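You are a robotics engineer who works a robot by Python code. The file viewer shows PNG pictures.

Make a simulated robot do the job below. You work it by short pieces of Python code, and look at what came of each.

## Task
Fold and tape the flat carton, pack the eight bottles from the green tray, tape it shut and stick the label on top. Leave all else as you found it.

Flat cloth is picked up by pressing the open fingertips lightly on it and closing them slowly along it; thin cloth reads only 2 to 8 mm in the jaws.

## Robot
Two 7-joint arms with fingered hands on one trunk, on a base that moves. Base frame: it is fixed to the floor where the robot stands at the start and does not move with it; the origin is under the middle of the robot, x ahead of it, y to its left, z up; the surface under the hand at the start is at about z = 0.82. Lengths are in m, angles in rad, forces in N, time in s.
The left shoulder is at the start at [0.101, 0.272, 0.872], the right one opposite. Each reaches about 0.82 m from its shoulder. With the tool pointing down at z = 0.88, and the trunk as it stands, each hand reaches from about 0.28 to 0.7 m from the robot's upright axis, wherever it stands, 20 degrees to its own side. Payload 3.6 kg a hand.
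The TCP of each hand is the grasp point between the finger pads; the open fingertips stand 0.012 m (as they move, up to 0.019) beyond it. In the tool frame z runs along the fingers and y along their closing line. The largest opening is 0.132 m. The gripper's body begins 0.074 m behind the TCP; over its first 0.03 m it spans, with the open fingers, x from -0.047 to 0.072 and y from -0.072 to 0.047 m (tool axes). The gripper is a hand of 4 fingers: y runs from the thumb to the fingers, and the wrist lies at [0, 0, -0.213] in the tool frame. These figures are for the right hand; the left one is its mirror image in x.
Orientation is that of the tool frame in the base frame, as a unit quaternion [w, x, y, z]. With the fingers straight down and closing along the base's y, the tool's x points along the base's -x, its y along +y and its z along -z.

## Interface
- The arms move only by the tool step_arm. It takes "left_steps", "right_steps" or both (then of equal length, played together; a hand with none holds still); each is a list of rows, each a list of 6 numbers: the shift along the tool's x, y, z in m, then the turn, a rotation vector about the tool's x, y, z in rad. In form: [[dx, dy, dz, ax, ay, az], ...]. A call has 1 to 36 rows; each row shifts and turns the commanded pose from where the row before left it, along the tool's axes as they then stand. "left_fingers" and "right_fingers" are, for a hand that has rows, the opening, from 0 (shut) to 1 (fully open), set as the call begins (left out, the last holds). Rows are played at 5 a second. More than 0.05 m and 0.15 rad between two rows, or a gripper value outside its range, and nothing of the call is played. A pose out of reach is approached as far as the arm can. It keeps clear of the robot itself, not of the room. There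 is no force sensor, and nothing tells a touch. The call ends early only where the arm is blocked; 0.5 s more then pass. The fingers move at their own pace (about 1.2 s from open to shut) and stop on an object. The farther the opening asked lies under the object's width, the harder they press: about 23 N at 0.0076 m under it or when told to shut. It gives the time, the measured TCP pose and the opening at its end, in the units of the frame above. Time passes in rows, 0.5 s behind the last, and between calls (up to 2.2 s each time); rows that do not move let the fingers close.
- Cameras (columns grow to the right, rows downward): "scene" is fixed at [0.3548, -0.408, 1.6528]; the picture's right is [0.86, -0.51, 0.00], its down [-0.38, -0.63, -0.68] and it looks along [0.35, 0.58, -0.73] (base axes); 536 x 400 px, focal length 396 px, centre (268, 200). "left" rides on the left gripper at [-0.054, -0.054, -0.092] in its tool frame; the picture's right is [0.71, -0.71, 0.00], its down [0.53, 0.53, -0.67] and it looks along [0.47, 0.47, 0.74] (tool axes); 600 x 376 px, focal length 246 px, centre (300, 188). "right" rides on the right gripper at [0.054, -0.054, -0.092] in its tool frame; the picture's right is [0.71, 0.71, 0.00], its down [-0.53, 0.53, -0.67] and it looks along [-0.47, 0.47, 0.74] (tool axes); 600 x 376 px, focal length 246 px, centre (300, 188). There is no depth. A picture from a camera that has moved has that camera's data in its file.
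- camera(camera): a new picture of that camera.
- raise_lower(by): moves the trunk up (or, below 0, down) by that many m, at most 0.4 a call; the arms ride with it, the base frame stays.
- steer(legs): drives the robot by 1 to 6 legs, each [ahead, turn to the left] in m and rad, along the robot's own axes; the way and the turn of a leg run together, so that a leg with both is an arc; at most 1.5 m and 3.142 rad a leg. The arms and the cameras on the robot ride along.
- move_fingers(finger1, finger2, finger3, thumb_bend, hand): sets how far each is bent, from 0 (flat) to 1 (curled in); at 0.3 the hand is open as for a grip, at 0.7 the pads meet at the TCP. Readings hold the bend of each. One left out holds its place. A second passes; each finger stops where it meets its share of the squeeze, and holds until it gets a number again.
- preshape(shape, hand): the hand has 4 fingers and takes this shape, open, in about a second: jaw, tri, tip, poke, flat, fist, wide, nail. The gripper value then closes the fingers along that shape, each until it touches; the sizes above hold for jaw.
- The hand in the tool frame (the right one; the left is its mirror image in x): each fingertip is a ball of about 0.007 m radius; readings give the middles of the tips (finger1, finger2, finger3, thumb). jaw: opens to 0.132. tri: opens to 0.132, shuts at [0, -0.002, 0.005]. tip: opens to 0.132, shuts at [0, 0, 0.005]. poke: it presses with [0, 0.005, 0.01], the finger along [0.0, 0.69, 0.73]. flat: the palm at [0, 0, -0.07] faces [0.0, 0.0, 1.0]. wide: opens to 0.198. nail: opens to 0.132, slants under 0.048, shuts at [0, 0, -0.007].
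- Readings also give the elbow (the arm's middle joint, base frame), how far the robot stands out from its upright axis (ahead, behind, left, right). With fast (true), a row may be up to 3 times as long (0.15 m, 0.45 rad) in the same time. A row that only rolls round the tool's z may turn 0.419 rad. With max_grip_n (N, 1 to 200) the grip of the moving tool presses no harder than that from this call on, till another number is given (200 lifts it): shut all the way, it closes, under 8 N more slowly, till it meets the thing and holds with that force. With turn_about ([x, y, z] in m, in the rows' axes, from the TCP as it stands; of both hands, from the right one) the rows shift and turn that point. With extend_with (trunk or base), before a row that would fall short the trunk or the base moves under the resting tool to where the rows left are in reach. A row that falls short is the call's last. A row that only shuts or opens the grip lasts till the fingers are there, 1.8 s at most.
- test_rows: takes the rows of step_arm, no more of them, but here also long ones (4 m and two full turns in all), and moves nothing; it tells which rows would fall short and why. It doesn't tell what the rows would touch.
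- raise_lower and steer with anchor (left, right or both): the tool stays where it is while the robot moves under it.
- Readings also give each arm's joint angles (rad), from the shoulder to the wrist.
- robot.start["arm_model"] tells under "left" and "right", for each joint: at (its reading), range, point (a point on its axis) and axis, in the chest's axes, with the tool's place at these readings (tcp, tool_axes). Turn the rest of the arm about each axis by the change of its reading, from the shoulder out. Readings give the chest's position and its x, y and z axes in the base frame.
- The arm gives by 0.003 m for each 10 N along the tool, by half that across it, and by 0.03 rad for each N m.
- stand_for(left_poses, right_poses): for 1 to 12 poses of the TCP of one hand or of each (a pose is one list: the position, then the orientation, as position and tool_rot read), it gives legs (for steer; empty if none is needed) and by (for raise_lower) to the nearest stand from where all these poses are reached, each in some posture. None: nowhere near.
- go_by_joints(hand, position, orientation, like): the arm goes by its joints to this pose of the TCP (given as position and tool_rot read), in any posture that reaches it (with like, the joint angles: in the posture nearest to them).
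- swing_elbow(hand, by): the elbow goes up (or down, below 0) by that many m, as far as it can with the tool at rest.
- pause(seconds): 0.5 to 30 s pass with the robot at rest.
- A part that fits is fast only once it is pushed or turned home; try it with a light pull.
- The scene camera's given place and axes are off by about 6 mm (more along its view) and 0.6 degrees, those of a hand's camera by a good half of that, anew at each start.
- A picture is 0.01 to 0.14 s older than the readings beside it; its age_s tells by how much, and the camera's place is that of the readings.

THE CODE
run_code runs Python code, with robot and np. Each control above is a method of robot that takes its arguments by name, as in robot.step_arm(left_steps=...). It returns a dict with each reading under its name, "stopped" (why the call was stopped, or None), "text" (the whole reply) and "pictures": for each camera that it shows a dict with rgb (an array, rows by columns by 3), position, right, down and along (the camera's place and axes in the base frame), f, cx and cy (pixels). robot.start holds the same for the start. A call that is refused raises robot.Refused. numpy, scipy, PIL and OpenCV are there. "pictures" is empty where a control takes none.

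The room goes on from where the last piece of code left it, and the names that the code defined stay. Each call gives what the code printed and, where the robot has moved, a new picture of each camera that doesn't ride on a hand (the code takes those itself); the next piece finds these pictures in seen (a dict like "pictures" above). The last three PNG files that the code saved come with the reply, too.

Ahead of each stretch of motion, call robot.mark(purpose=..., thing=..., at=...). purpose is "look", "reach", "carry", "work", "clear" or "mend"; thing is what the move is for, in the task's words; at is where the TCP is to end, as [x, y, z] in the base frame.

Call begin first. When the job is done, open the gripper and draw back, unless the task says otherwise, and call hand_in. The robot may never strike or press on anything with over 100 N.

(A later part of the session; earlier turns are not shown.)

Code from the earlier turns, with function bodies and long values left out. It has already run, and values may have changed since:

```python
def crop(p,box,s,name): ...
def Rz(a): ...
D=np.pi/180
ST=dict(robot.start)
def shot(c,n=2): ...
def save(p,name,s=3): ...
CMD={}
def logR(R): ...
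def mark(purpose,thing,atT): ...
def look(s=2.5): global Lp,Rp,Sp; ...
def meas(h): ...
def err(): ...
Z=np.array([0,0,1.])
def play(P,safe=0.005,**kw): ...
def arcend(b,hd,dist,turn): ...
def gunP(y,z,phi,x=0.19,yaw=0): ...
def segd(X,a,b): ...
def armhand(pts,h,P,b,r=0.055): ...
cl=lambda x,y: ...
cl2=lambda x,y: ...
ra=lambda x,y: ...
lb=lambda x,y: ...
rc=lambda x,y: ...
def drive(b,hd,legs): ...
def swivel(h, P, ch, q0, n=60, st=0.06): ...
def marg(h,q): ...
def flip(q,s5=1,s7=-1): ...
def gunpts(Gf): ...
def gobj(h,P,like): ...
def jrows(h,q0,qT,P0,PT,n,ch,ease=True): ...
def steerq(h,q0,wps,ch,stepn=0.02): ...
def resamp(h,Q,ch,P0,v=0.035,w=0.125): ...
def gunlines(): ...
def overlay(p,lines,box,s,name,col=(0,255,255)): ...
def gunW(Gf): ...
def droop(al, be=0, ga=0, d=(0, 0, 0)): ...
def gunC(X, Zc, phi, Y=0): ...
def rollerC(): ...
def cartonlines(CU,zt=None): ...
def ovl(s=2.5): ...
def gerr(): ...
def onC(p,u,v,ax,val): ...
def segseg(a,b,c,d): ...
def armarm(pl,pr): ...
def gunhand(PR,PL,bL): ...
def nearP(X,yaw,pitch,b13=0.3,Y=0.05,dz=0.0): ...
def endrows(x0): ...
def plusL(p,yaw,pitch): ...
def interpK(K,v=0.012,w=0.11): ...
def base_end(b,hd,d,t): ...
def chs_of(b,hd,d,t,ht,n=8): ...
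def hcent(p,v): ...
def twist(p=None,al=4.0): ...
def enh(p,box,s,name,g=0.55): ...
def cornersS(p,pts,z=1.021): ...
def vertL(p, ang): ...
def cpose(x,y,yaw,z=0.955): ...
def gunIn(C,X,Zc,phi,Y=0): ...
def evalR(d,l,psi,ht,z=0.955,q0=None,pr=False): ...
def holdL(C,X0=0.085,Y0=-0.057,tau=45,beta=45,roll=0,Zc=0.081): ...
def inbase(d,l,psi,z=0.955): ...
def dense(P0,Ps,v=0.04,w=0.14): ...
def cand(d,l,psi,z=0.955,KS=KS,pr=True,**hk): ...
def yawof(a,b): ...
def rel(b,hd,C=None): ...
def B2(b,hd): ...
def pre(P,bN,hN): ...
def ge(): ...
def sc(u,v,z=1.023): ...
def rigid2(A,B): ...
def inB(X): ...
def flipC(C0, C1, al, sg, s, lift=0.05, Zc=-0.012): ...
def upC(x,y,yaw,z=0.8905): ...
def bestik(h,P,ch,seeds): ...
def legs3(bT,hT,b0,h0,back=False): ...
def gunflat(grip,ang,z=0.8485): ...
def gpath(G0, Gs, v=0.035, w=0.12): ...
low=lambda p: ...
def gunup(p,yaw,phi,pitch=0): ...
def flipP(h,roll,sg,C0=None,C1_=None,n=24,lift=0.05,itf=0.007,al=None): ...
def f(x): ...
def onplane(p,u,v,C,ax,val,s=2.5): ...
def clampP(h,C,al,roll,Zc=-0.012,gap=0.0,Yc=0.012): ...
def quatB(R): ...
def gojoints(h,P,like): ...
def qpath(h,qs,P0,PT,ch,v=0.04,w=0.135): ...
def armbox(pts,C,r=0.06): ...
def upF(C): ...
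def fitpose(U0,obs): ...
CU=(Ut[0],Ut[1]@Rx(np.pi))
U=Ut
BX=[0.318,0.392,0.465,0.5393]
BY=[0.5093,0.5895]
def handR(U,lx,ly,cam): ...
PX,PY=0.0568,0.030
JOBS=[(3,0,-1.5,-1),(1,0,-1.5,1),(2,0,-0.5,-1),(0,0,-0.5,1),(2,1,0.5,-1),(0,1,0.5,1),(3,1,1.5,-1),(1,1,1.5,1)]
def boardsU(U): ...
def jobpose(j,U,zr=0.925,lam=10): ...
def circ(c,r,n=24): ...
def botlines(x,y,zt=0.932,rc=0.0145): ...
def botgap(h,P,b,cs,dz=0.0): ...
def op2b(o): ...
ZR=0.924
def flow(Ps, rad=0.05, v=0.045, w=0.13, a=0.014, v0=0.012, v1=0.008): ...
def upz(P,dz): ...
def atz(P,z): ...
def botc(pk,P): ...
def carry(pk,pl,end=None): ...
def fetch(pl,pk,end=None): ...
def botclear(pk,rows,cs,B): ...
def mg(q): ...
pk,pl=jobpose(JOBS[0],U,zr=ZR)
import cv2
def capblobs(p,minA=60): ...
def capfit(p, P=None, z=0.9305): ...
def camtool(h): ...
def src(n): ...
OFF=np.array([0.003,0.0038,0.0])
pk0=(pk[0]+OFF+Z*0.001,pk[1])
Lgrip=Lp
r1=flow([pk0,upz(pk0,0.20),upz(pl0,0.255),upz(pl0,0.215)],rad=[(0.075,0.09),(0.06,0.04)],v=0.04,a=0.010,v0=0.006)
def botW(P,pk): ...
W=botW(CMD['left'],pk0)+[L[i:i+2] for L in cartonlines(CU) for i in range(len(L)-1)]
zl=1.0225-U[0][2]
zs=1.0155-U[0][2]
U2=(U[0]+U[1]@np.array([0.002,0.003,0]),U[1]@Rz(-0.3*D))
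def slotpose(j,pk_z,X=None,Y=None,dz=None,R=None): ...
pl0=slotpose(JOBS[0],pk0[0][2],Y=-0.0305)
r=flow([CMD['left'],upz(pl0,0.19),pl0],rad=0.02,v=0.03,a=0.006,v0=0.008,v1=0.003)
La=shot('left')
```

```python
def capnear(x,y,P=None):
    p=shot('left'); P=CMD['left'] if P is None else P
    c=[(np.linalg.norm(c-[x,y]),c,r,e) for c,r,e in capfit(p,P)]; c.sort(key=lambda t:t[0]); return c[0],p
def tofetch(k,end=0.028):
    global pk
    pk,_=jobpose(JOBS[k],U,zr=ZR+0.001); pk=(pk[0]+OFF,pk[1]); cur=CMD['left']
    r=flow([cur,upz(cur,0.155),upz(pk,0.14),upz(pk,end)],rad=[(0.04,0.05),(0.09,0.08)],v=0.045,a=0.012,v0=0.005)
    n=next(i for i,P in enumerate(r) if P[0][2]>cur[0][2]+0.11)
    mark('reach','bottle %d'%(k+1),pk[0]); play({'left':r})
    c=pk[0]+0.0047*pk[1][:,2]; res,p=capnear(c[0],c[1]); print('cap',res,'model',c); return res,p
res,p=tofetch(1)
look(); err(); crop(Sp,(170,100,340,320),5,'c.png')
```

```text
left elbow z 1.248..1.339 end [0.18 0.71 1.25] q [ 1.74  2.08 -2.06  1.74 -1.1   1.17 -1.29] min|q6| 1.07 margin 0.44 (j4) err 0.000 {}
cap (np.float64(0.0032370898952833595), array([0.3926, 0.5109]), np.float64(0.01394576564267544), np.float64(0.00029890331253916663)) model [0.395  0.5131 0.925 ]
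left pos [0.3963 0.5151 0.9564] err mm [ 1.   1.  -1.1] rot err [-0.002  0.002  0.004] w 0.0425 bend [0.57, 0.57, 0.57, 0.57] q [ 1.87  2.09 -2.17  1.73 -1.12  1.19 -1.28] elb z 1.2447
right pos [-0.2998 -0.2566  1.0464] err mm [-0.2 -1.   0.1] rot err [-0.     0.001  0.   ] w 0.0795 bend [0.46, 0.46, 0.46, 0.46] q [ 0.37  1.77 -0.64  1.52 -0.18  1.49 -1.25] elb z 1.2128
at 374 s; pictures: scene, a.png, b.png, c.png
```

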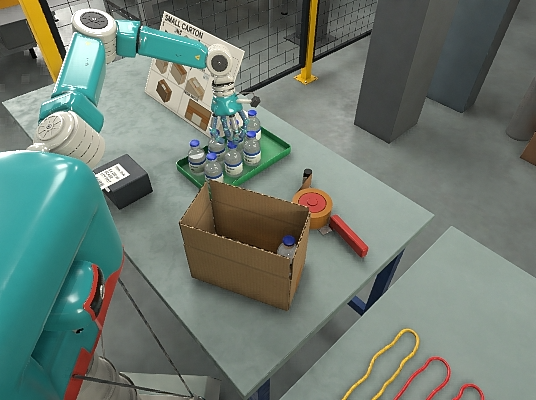

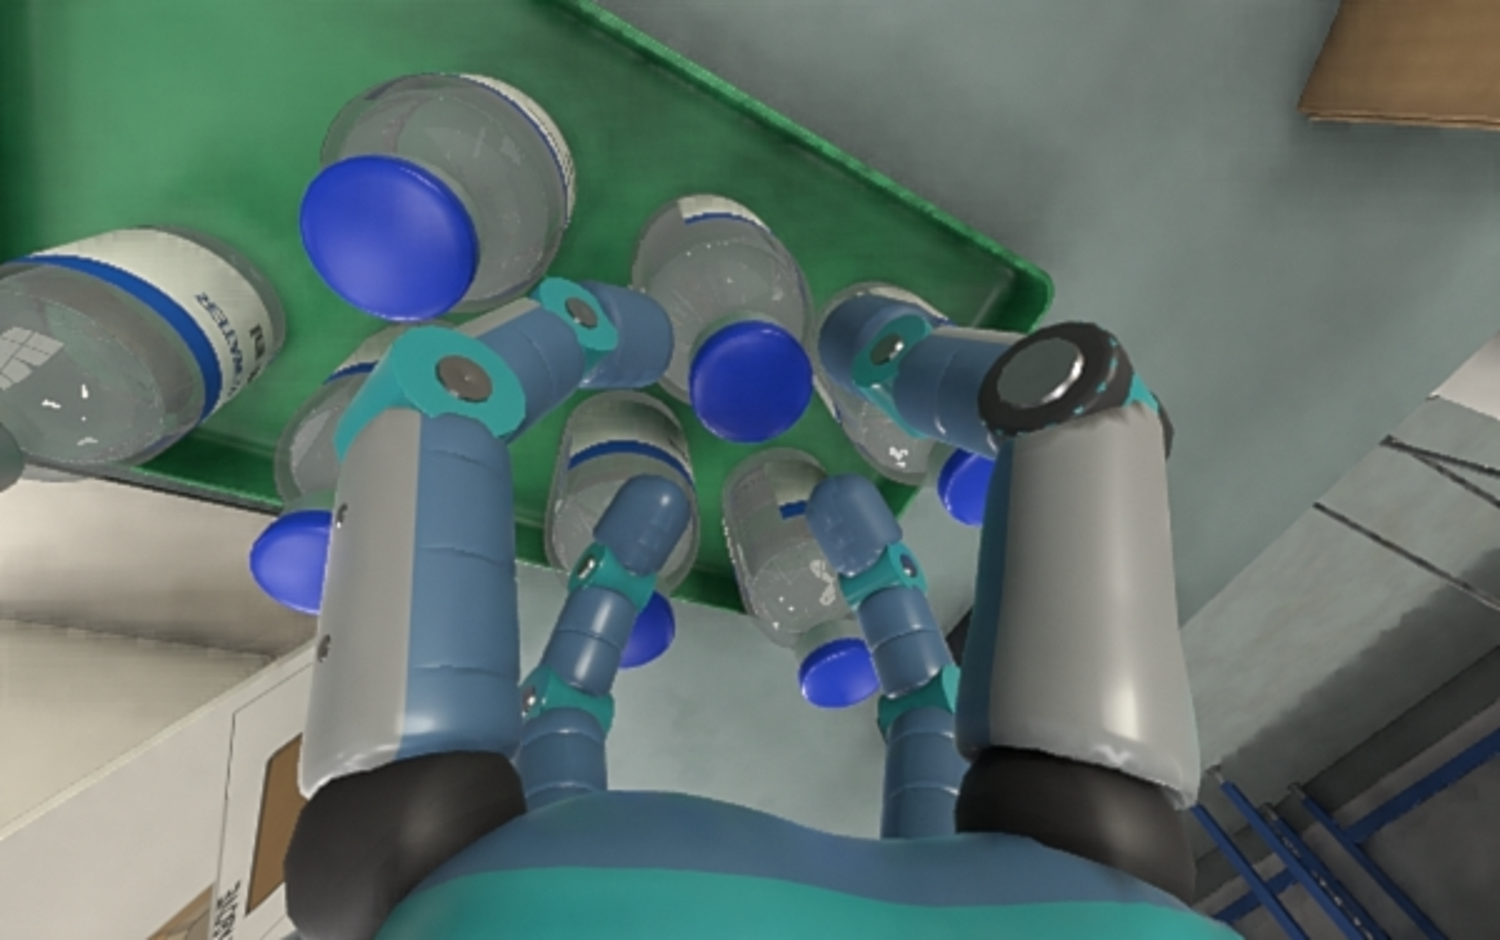

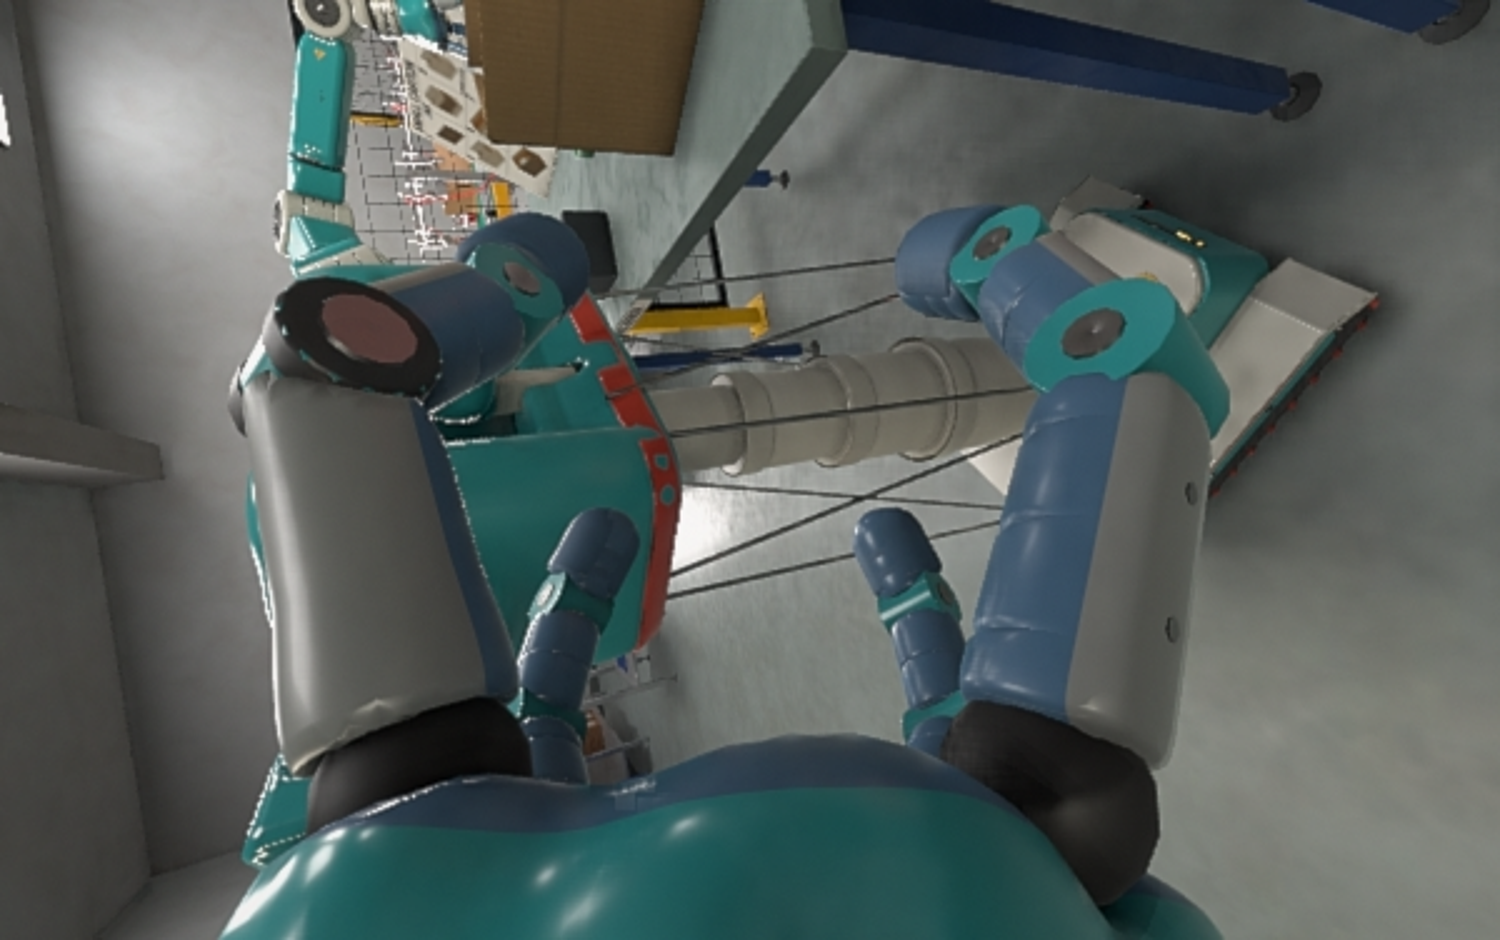

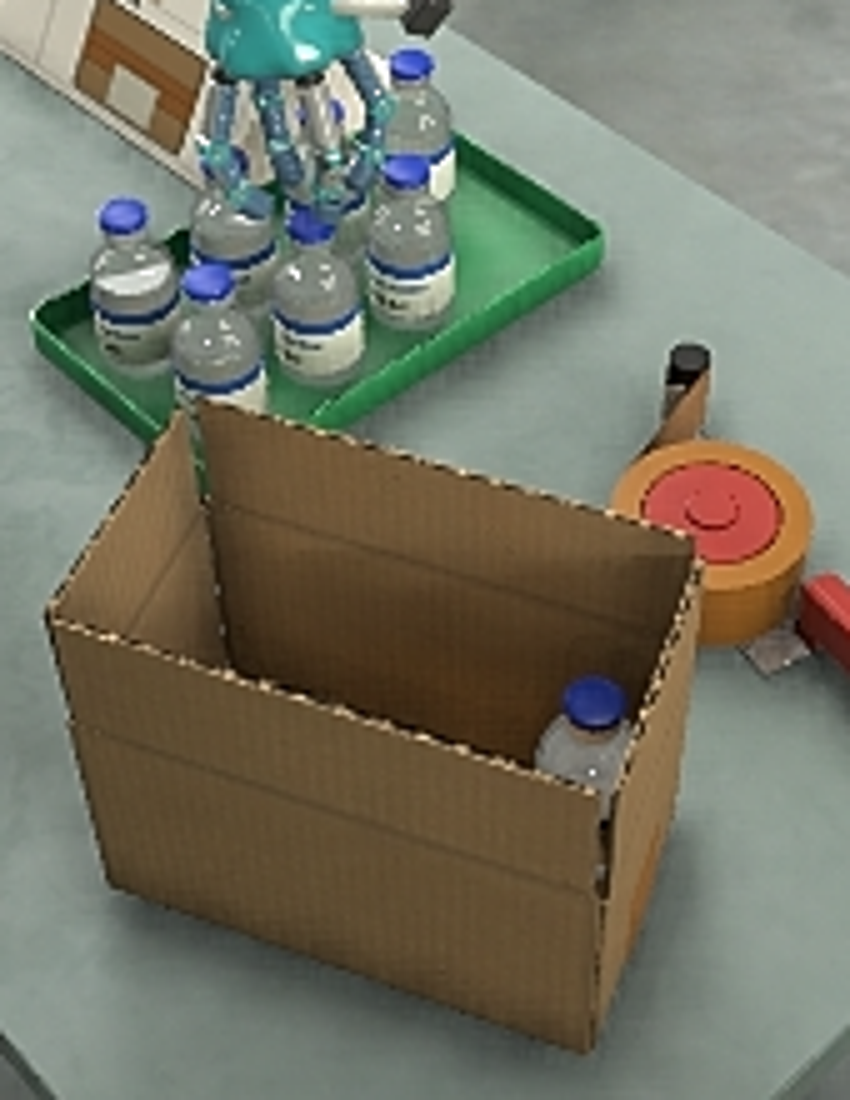

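```python
def grabcarry(k,cxy,X=None,Y=None,end=0.215):
    global pk0,pl0,Lgrip
    R=CMD['left'][1]; pk0=(np.array([cxy[0],cxy[1],ZR+0.001])-0.0047*R[:,2],R); nm='bottle %d'%(k+1)
    if np.linalg.norm(pk0[0]-CMD['left'][0])>1e-4:
        mark('reach',nm,pk0[0]); play({'left':flow([CMD['left'],upz(pk0,0.014),pk0],rad=0.01,v=0.015)})
    play({'left':[pk0]},left_fingers=0.0); Lgrip=shot('left'); print('w',ST['left_grip_width'],ST['left_bend'])
    if not 0.018<ST['left_grip_width']<0.03: raise RuntimeError('odd grip')
    pl0=slotpose(JOBS[k],pk0[0][2],X,Y,R=R)
    r1=flow([pk0,upz(pk0,0.20),upz(pl0,0.255),upz(pl0,end)],rad=[(0.075,0.09),(0.06,0.04)],v=0.042,a=0.010,v0=0.006)
    mark('carry',nm,pl0[0]); play({'left':r1})
    look(); print('w',ST['left_grip_width'],ST['left_bend'],np.round(ST['left_joint angles'],2))
    rim=[U2[0]+U2[1]@np.array([x-0.025*y,y,1.02-U[0][2]]) for x,y in ((-.124,-.07),(.124,-.07),(.124,.07),(-.124,.07),(-.124,-.07))]
    W=botW(CMD['left'],pk0)+[rim[i:i+2] for i in range(4)]+[circ((pl0[0]+0.0047*R[:,2])*[1,1,0]+Z*0.827,0.026)]
    overlay(Lp,W,(150,0,520,300),4,'a.png'); overlay(Sp,W,(160,120,350,320),5,'c.png'); overlay(Lgrip,botW(pk0,pk0),(150,0,520,300),4,'b.png')
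    print('caps',[(np.round((np.append(c,0.9)-U2[0])@U2[1],4)[:2].tolist(),round(float(r),4),round(float(e),4)) for c,r,e in capfit(Lp,CMD['left'],z=0.934) if e<0.0012 and 0.011<r<0.017])
grabcarry(1,res[1])
```

```text
left elbow z 1.245..1.247 end [0.19 0.71 1.25] q [ 1.8   2.05 -2.21  1.74 -1.1   1.08 -1.3 ] min|q6| 1.08 margin 0.36 (j3) err 0.000 {}
  left elbow z 1.246..1.246 end [0.19 0.71 1.25] q [ 1.81  2.05 -2.22  1.74 -1.1   1.08 -1.3 ] min|q6| 1.08 margin 0.35 (j3) err 0.000 {}
w 0.0227 [0.64, 0.64, 0.64, 0.63]
  left elbow z 1.245..1.337 end [0.26 0.46 1.33] q [ 1.99  1.18 -1.51  1.8  -1.04  1.37 -0.08] min|q6| 1.12 margin 0.32 (j6) err 0.000 {}
w 0.023 [0.65, 0.65, 0.64, 0.63] [ 2.06  1.2  -1.6   1.81 -1.    1.32 -0.1 ]
caps [([0.2361, -0.3371], 0.0139, 0.0011), ([0.1985, -0.2375], 0.0134, 0.0009)]
at 380 s; pictures: scene, a.png, c.png, b.png
```

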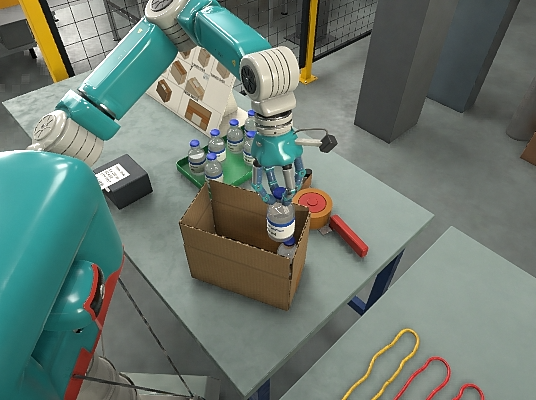

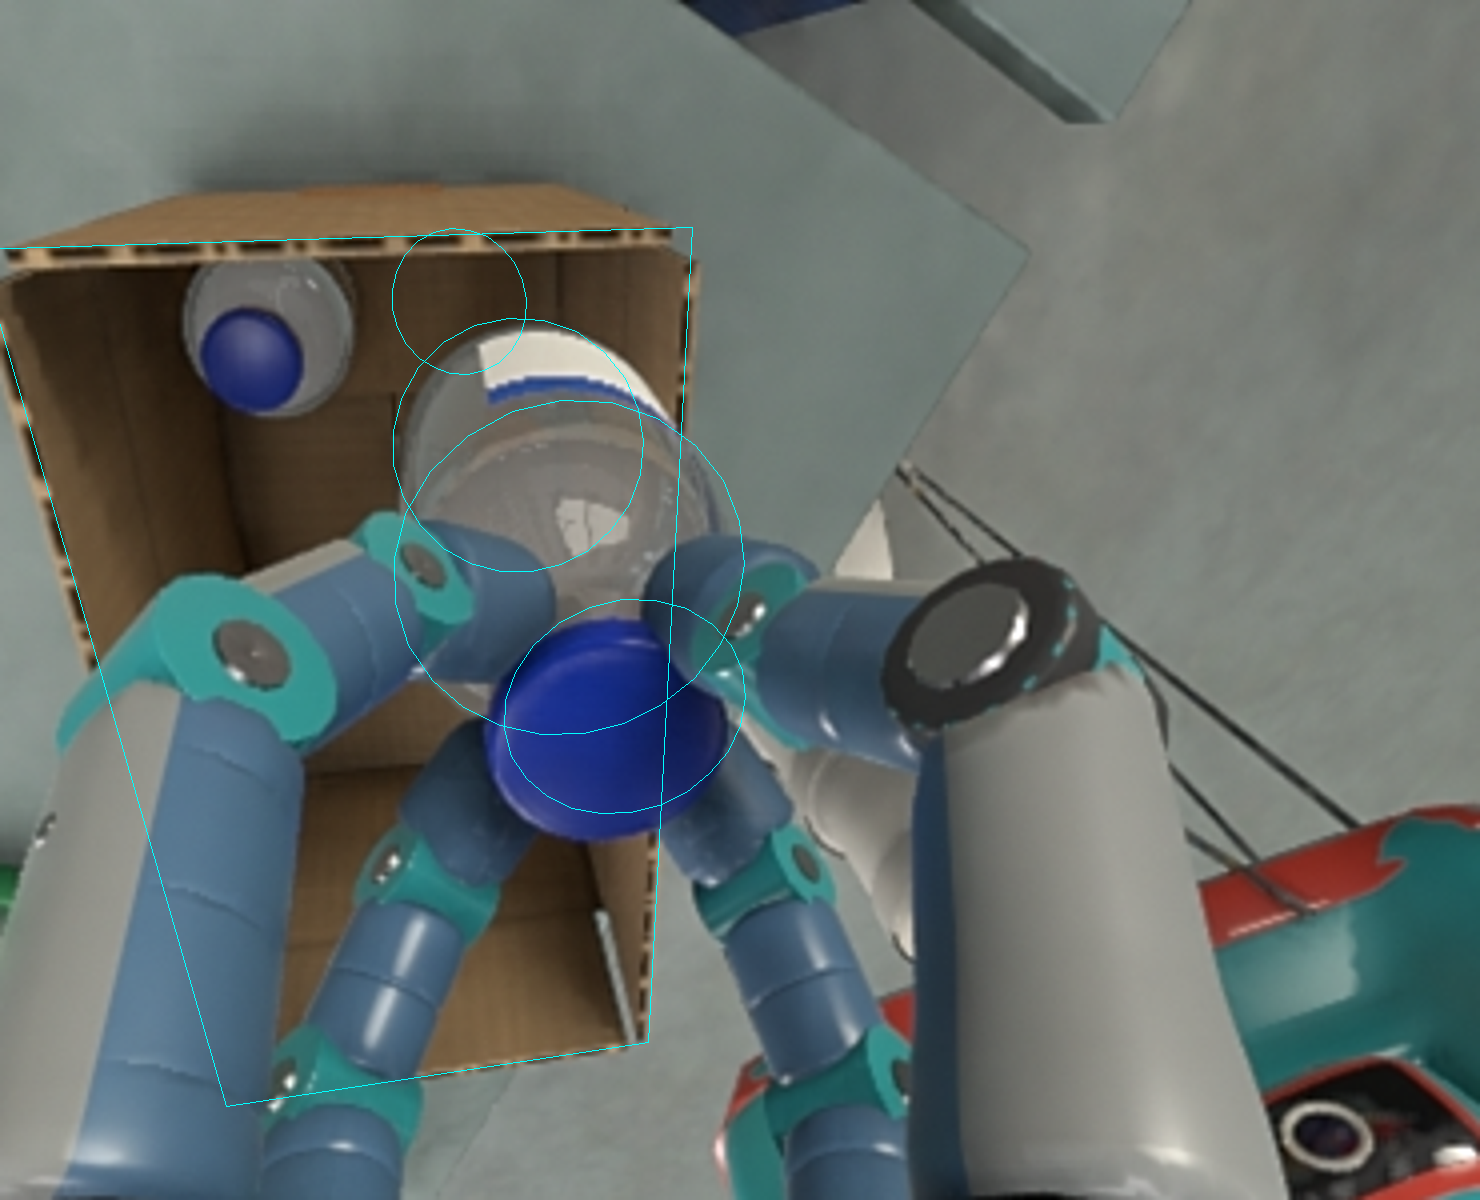

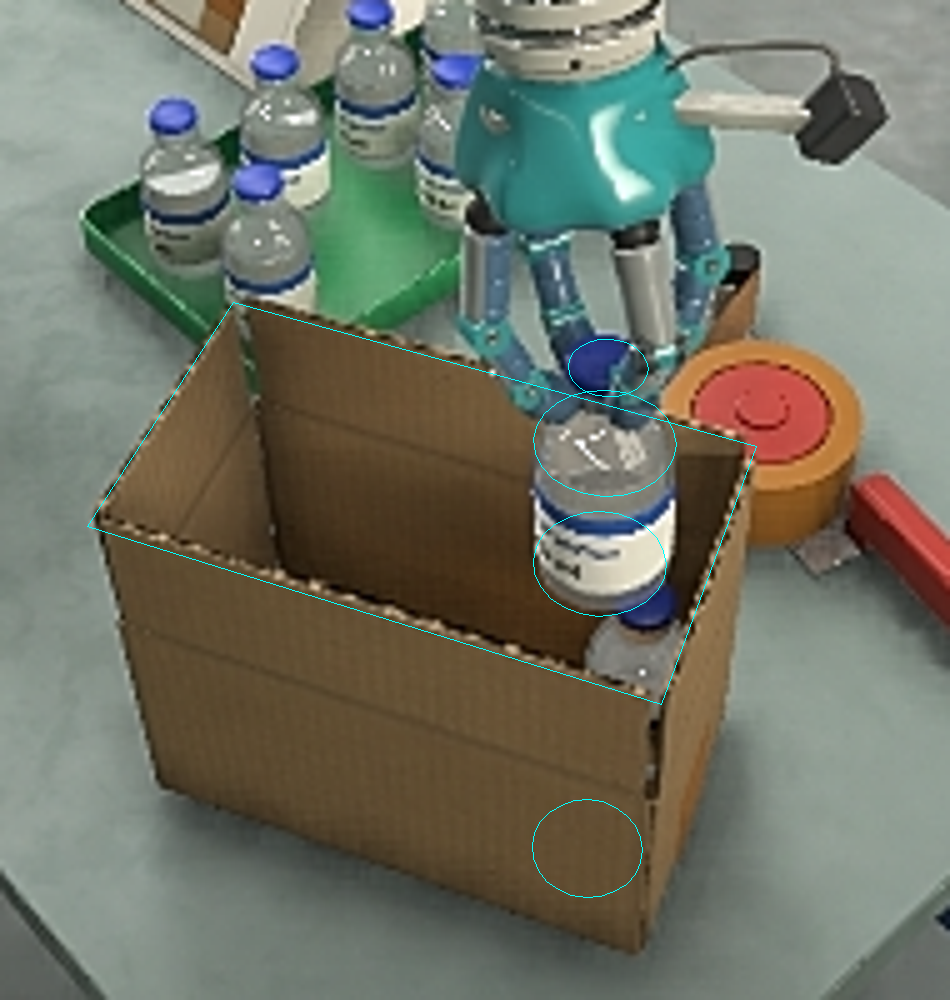

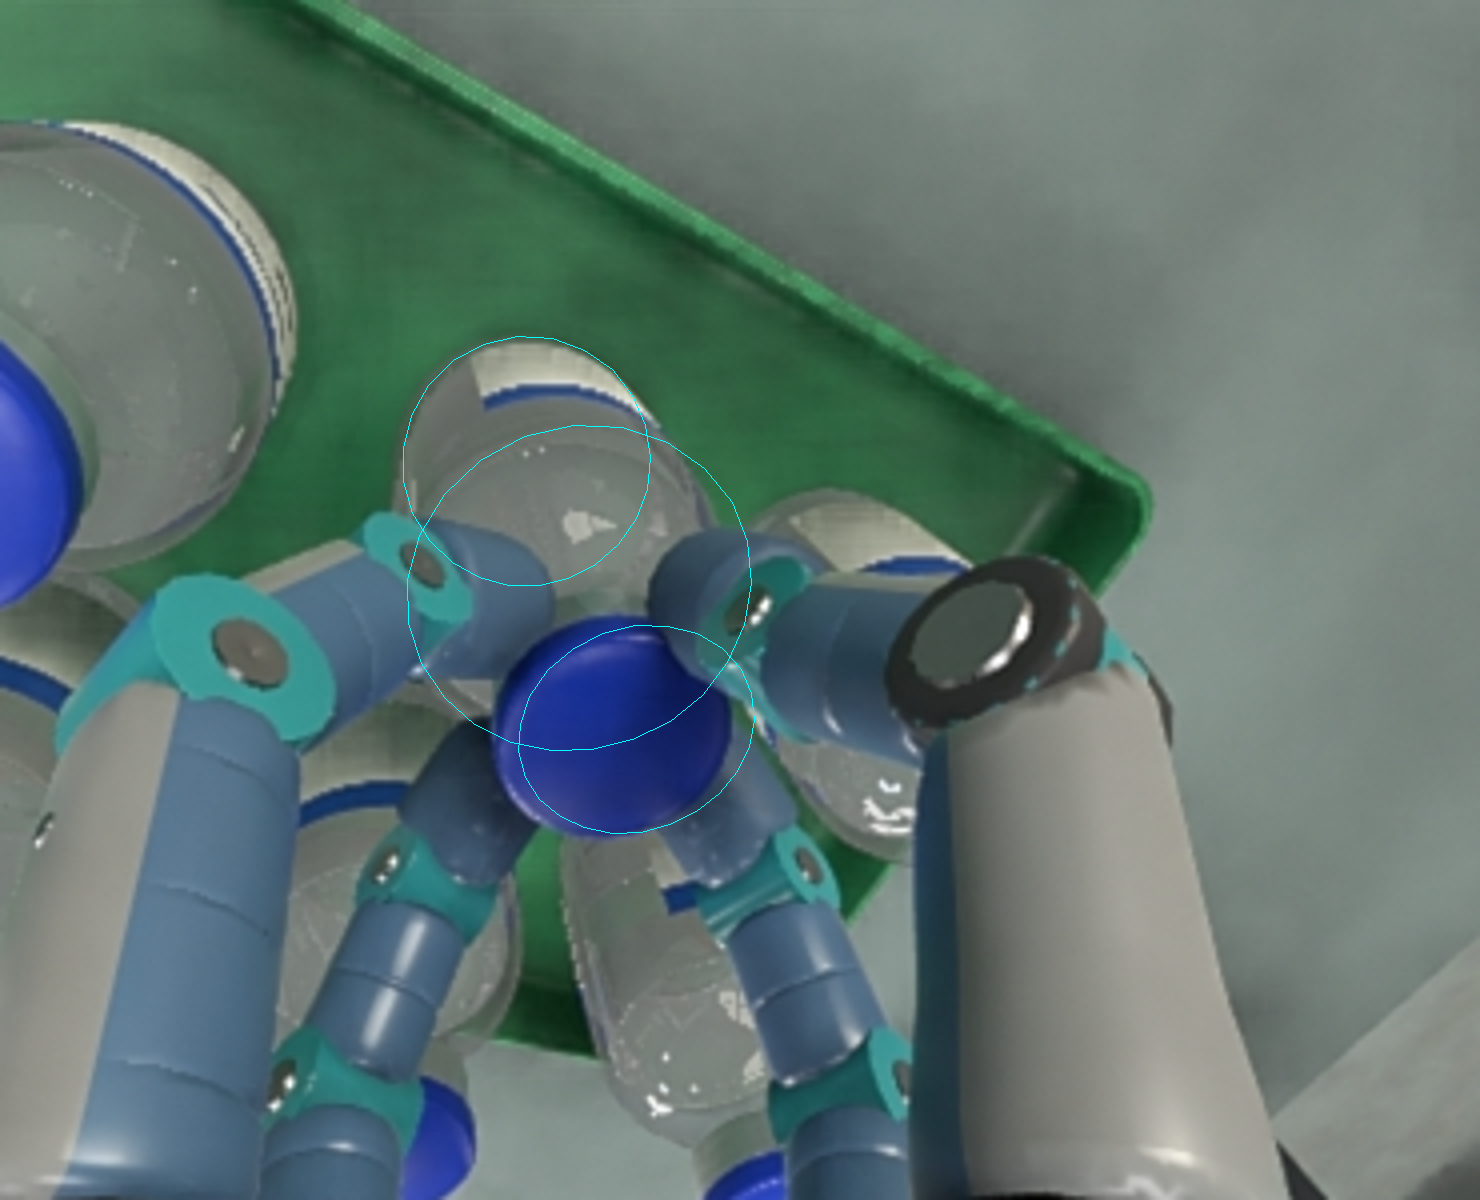

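```python
def capblobs(p,minA=60):
    im=p['rgb'].astype(float); m=((im[...,2]>1.55*im[...,1])&(im[...,2]>1.6*im[...,0])&(im[...,2]>55)&(im[...,1]<1.7*im[...,0]+12)).astype(np.uint8)
    m=cv2.morphologyEx(m,cv2.MORPH_OPEN,np.ones((3,3),np.uint8)); cs,_=cv2.findContours(m,cv2.RETR_EXTERNAL,cv2.CHAIN_APPROX_NONE)
    return [c[:,0,:].astype(float)+0.5 for c in cs if cv2.contourArea(c)>minA]
def incaps(p): return [(np.round((np.append(c,0.9)-U2[0])@U2[1],4)[:2].tolist(),round(float(r),4),round(float(e),4)) for c,r,e in capfit(p,CMD['left'],z=0.934) if e<0.0015 and 0.010<r<0.017 and np.linalg.norm(c-U[0][:2])<0.14]
print(incaps(Lp),capnear(BX[1],BY[0])[0] if 0 else '')
print([ (np.round(c,4).tolist(),round(float(r),4)) for c,r,e in capfit(p,(pk[0]+Z*0.028,pk[1])) if e<0.0012])
def putdown(k,op=0.29):
    nm='bottle %d'%(k+1)
    if np.linalg.norm(pl0[0]-CMD['left'][0])>1e-4:
        r=flow([CMD['left'],upz(pl0,0.19),pl0],rad=0.02,v=0.032,a=0.007,v0=0.008,v1=0.003)
        mark('carry',nm,pl0[0]); play({'left':r})
    p_,R_=meas('left'); print('err',np.round((p_-pl0[0])*1000,1),np.round(logR(R_@pl0[1].T),3),ST['left_grip_width'])
    mark('clear',nm,pl0[0]+Z*0.15); play({'left':[pl0]},left_fingers=op); print(ST['left_grip_width'])
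putdown(1)
res,p=tofetch(2)
look(); crop(Sp,(170,100,340,320),5,'c.png'); save(Lp,'a.png',2)
```

```text
[] 
[([0.3926, 0.5109], 0.0142), ([0.4668, 0.5115], 0.0142)]
  left elbow z 1.252..1.337 end [0.29 0.43 1.25] q [ 1.7   1.09 -1.76  1.97 -1.44  0.91  0.07] min|q6| 0.91 margin 0.54 (j4) err 0.000 {}
err [ 1.2  0.4 -2.5] [0.    0.003 0.002] 0.0231
  left elbow z 1.259..1.259 end [0.29 0.43 1.26] q [ 1.73  1.08 -1.8   1.97 -1.43  0.89  0.06] min|q6| 0.89 margin 0.55 (j4) err 0.000 {}
0.0387
  left elbow z 1.258..1.315 end [0.2  0.69 1.26] q [ 1.54  1.99 -1.87  1.74 -1.43  0.99 -1.1 ] min|q6| 0.91 margin 0.49 (j4) err 0.000 {}
cap (np.float64(0.0009627263402199066), array([0.4672, 0.5137]), np.float64(0.013453582972883871), np.float64(0.0010775327935220668)) model [0.468  0.5131 0.925 ]
at 388 s; pictures: scene, b.png, c.png, a.png
```

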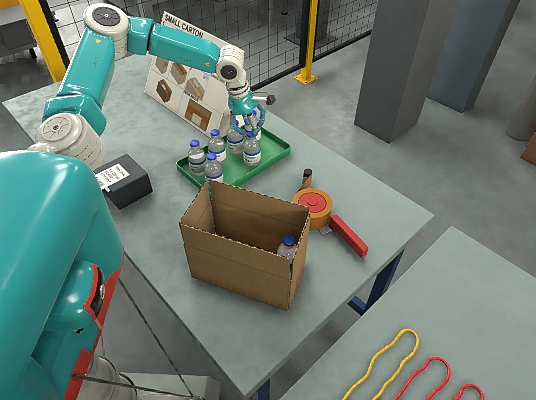

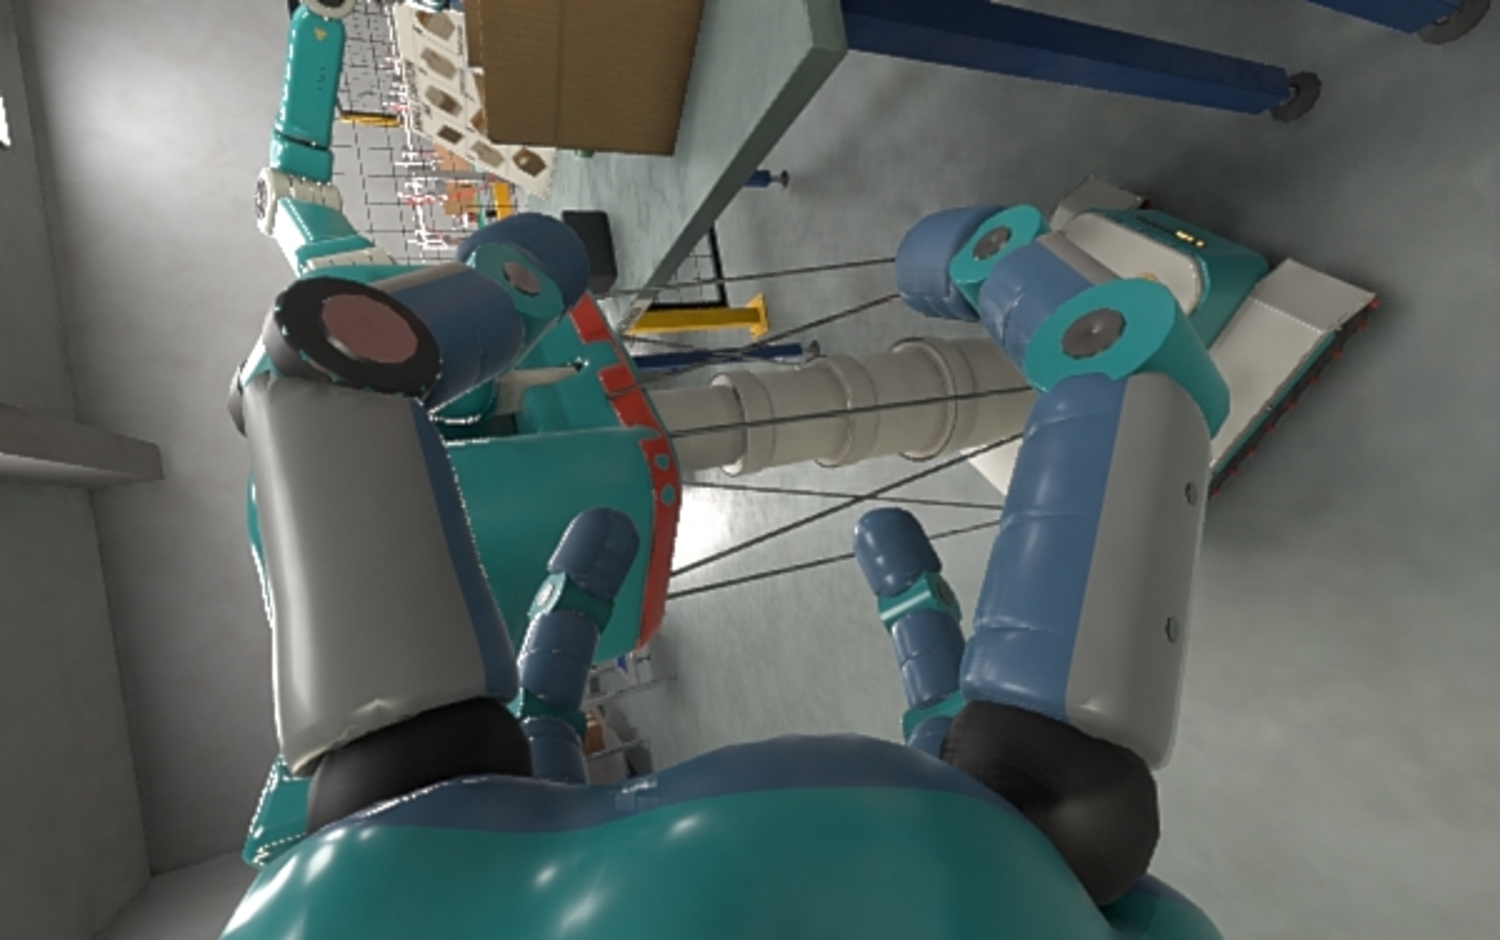

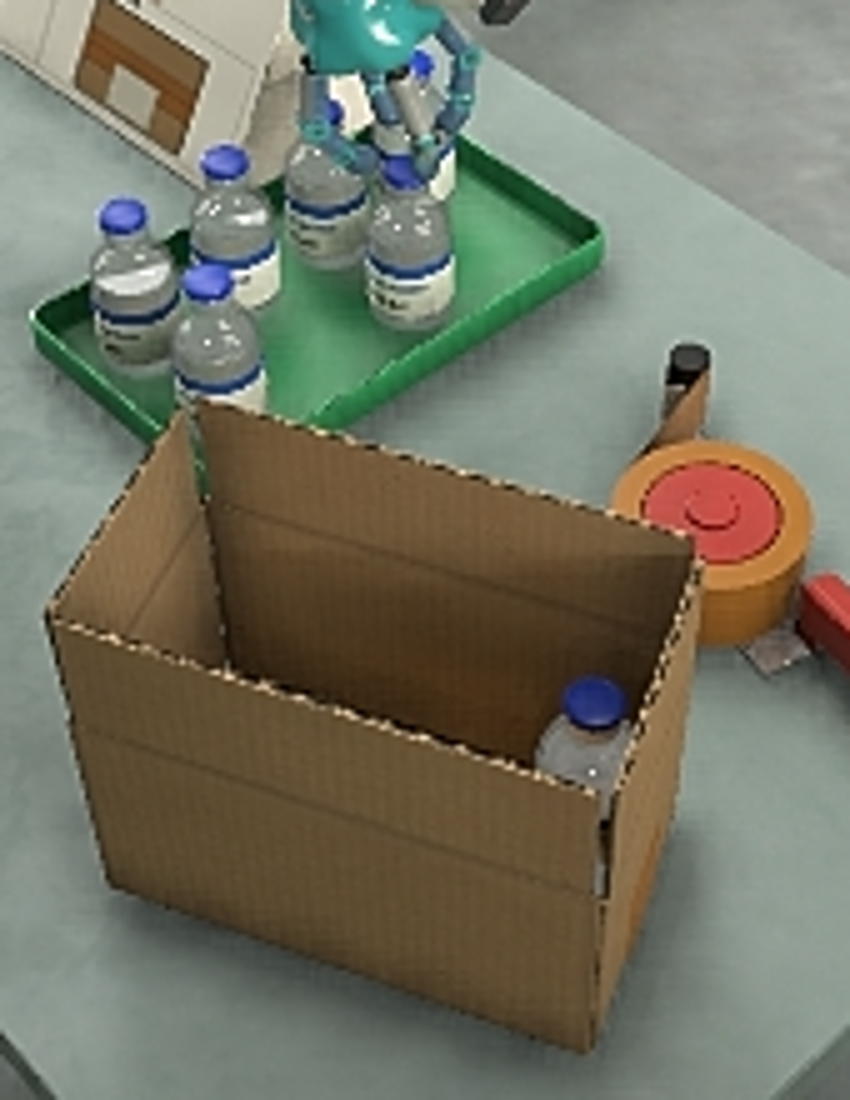

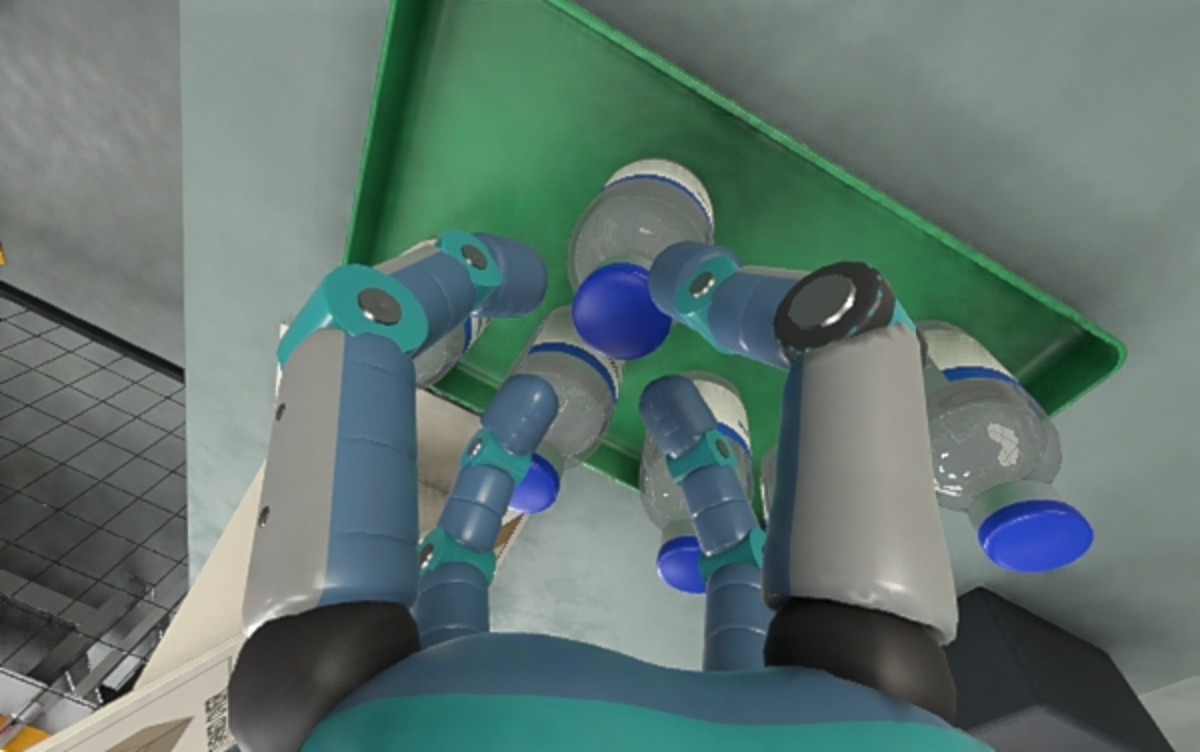

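```python
grabcarry(2,[0.4668,0.5131],X=-0.0280)
print(incaps(Lp))
```

```text
left elbow z 1.254..1.255 end [0.2  0.69 1.25] q [ 1.6   1.96 -2.01  1.74 -1.45  0.91 -1.08] min|q6| 0.91 margin 0.55 (j3) err 0.000 {}
  left elbow z 1.254..1.254 end [0.2  0.69 1.25] q [ 1.61  1.96 -2.02  1.74 -1.45  0.91 -1.08] min|q6| 0.91 margin 0.54 (j3) err 0.000 {}
w 0.0234 [0.64, 0.66, 0.64, 0.62]
  left elbow z 1.254..1.327 end [0.27 0.5  1.32] q [ 1.94  1.3  -1.37  2.04 -1.29  1.65  0.03] min|q6| 0.95 margin 0.29 (j6) err 0.000 {}
w 0.0239 [0.65, 0.66, 0.65, 0.62] [ 2.09  1.31 -1.57  2.04 -1.24  1.56 -0.01]
caps [([-0.088, -0.0354], 0.0129, 0.0003), ([-0.0902, 0.0338], 0.0135, 0.0002)]
[([-0.088, -0.0354], 0.0129, 0.0003), ([-0.0902, 0.0338], 0.0135, 0.0002)]
at 394 s; pictures: scene, a.png, c.png, b.png
```

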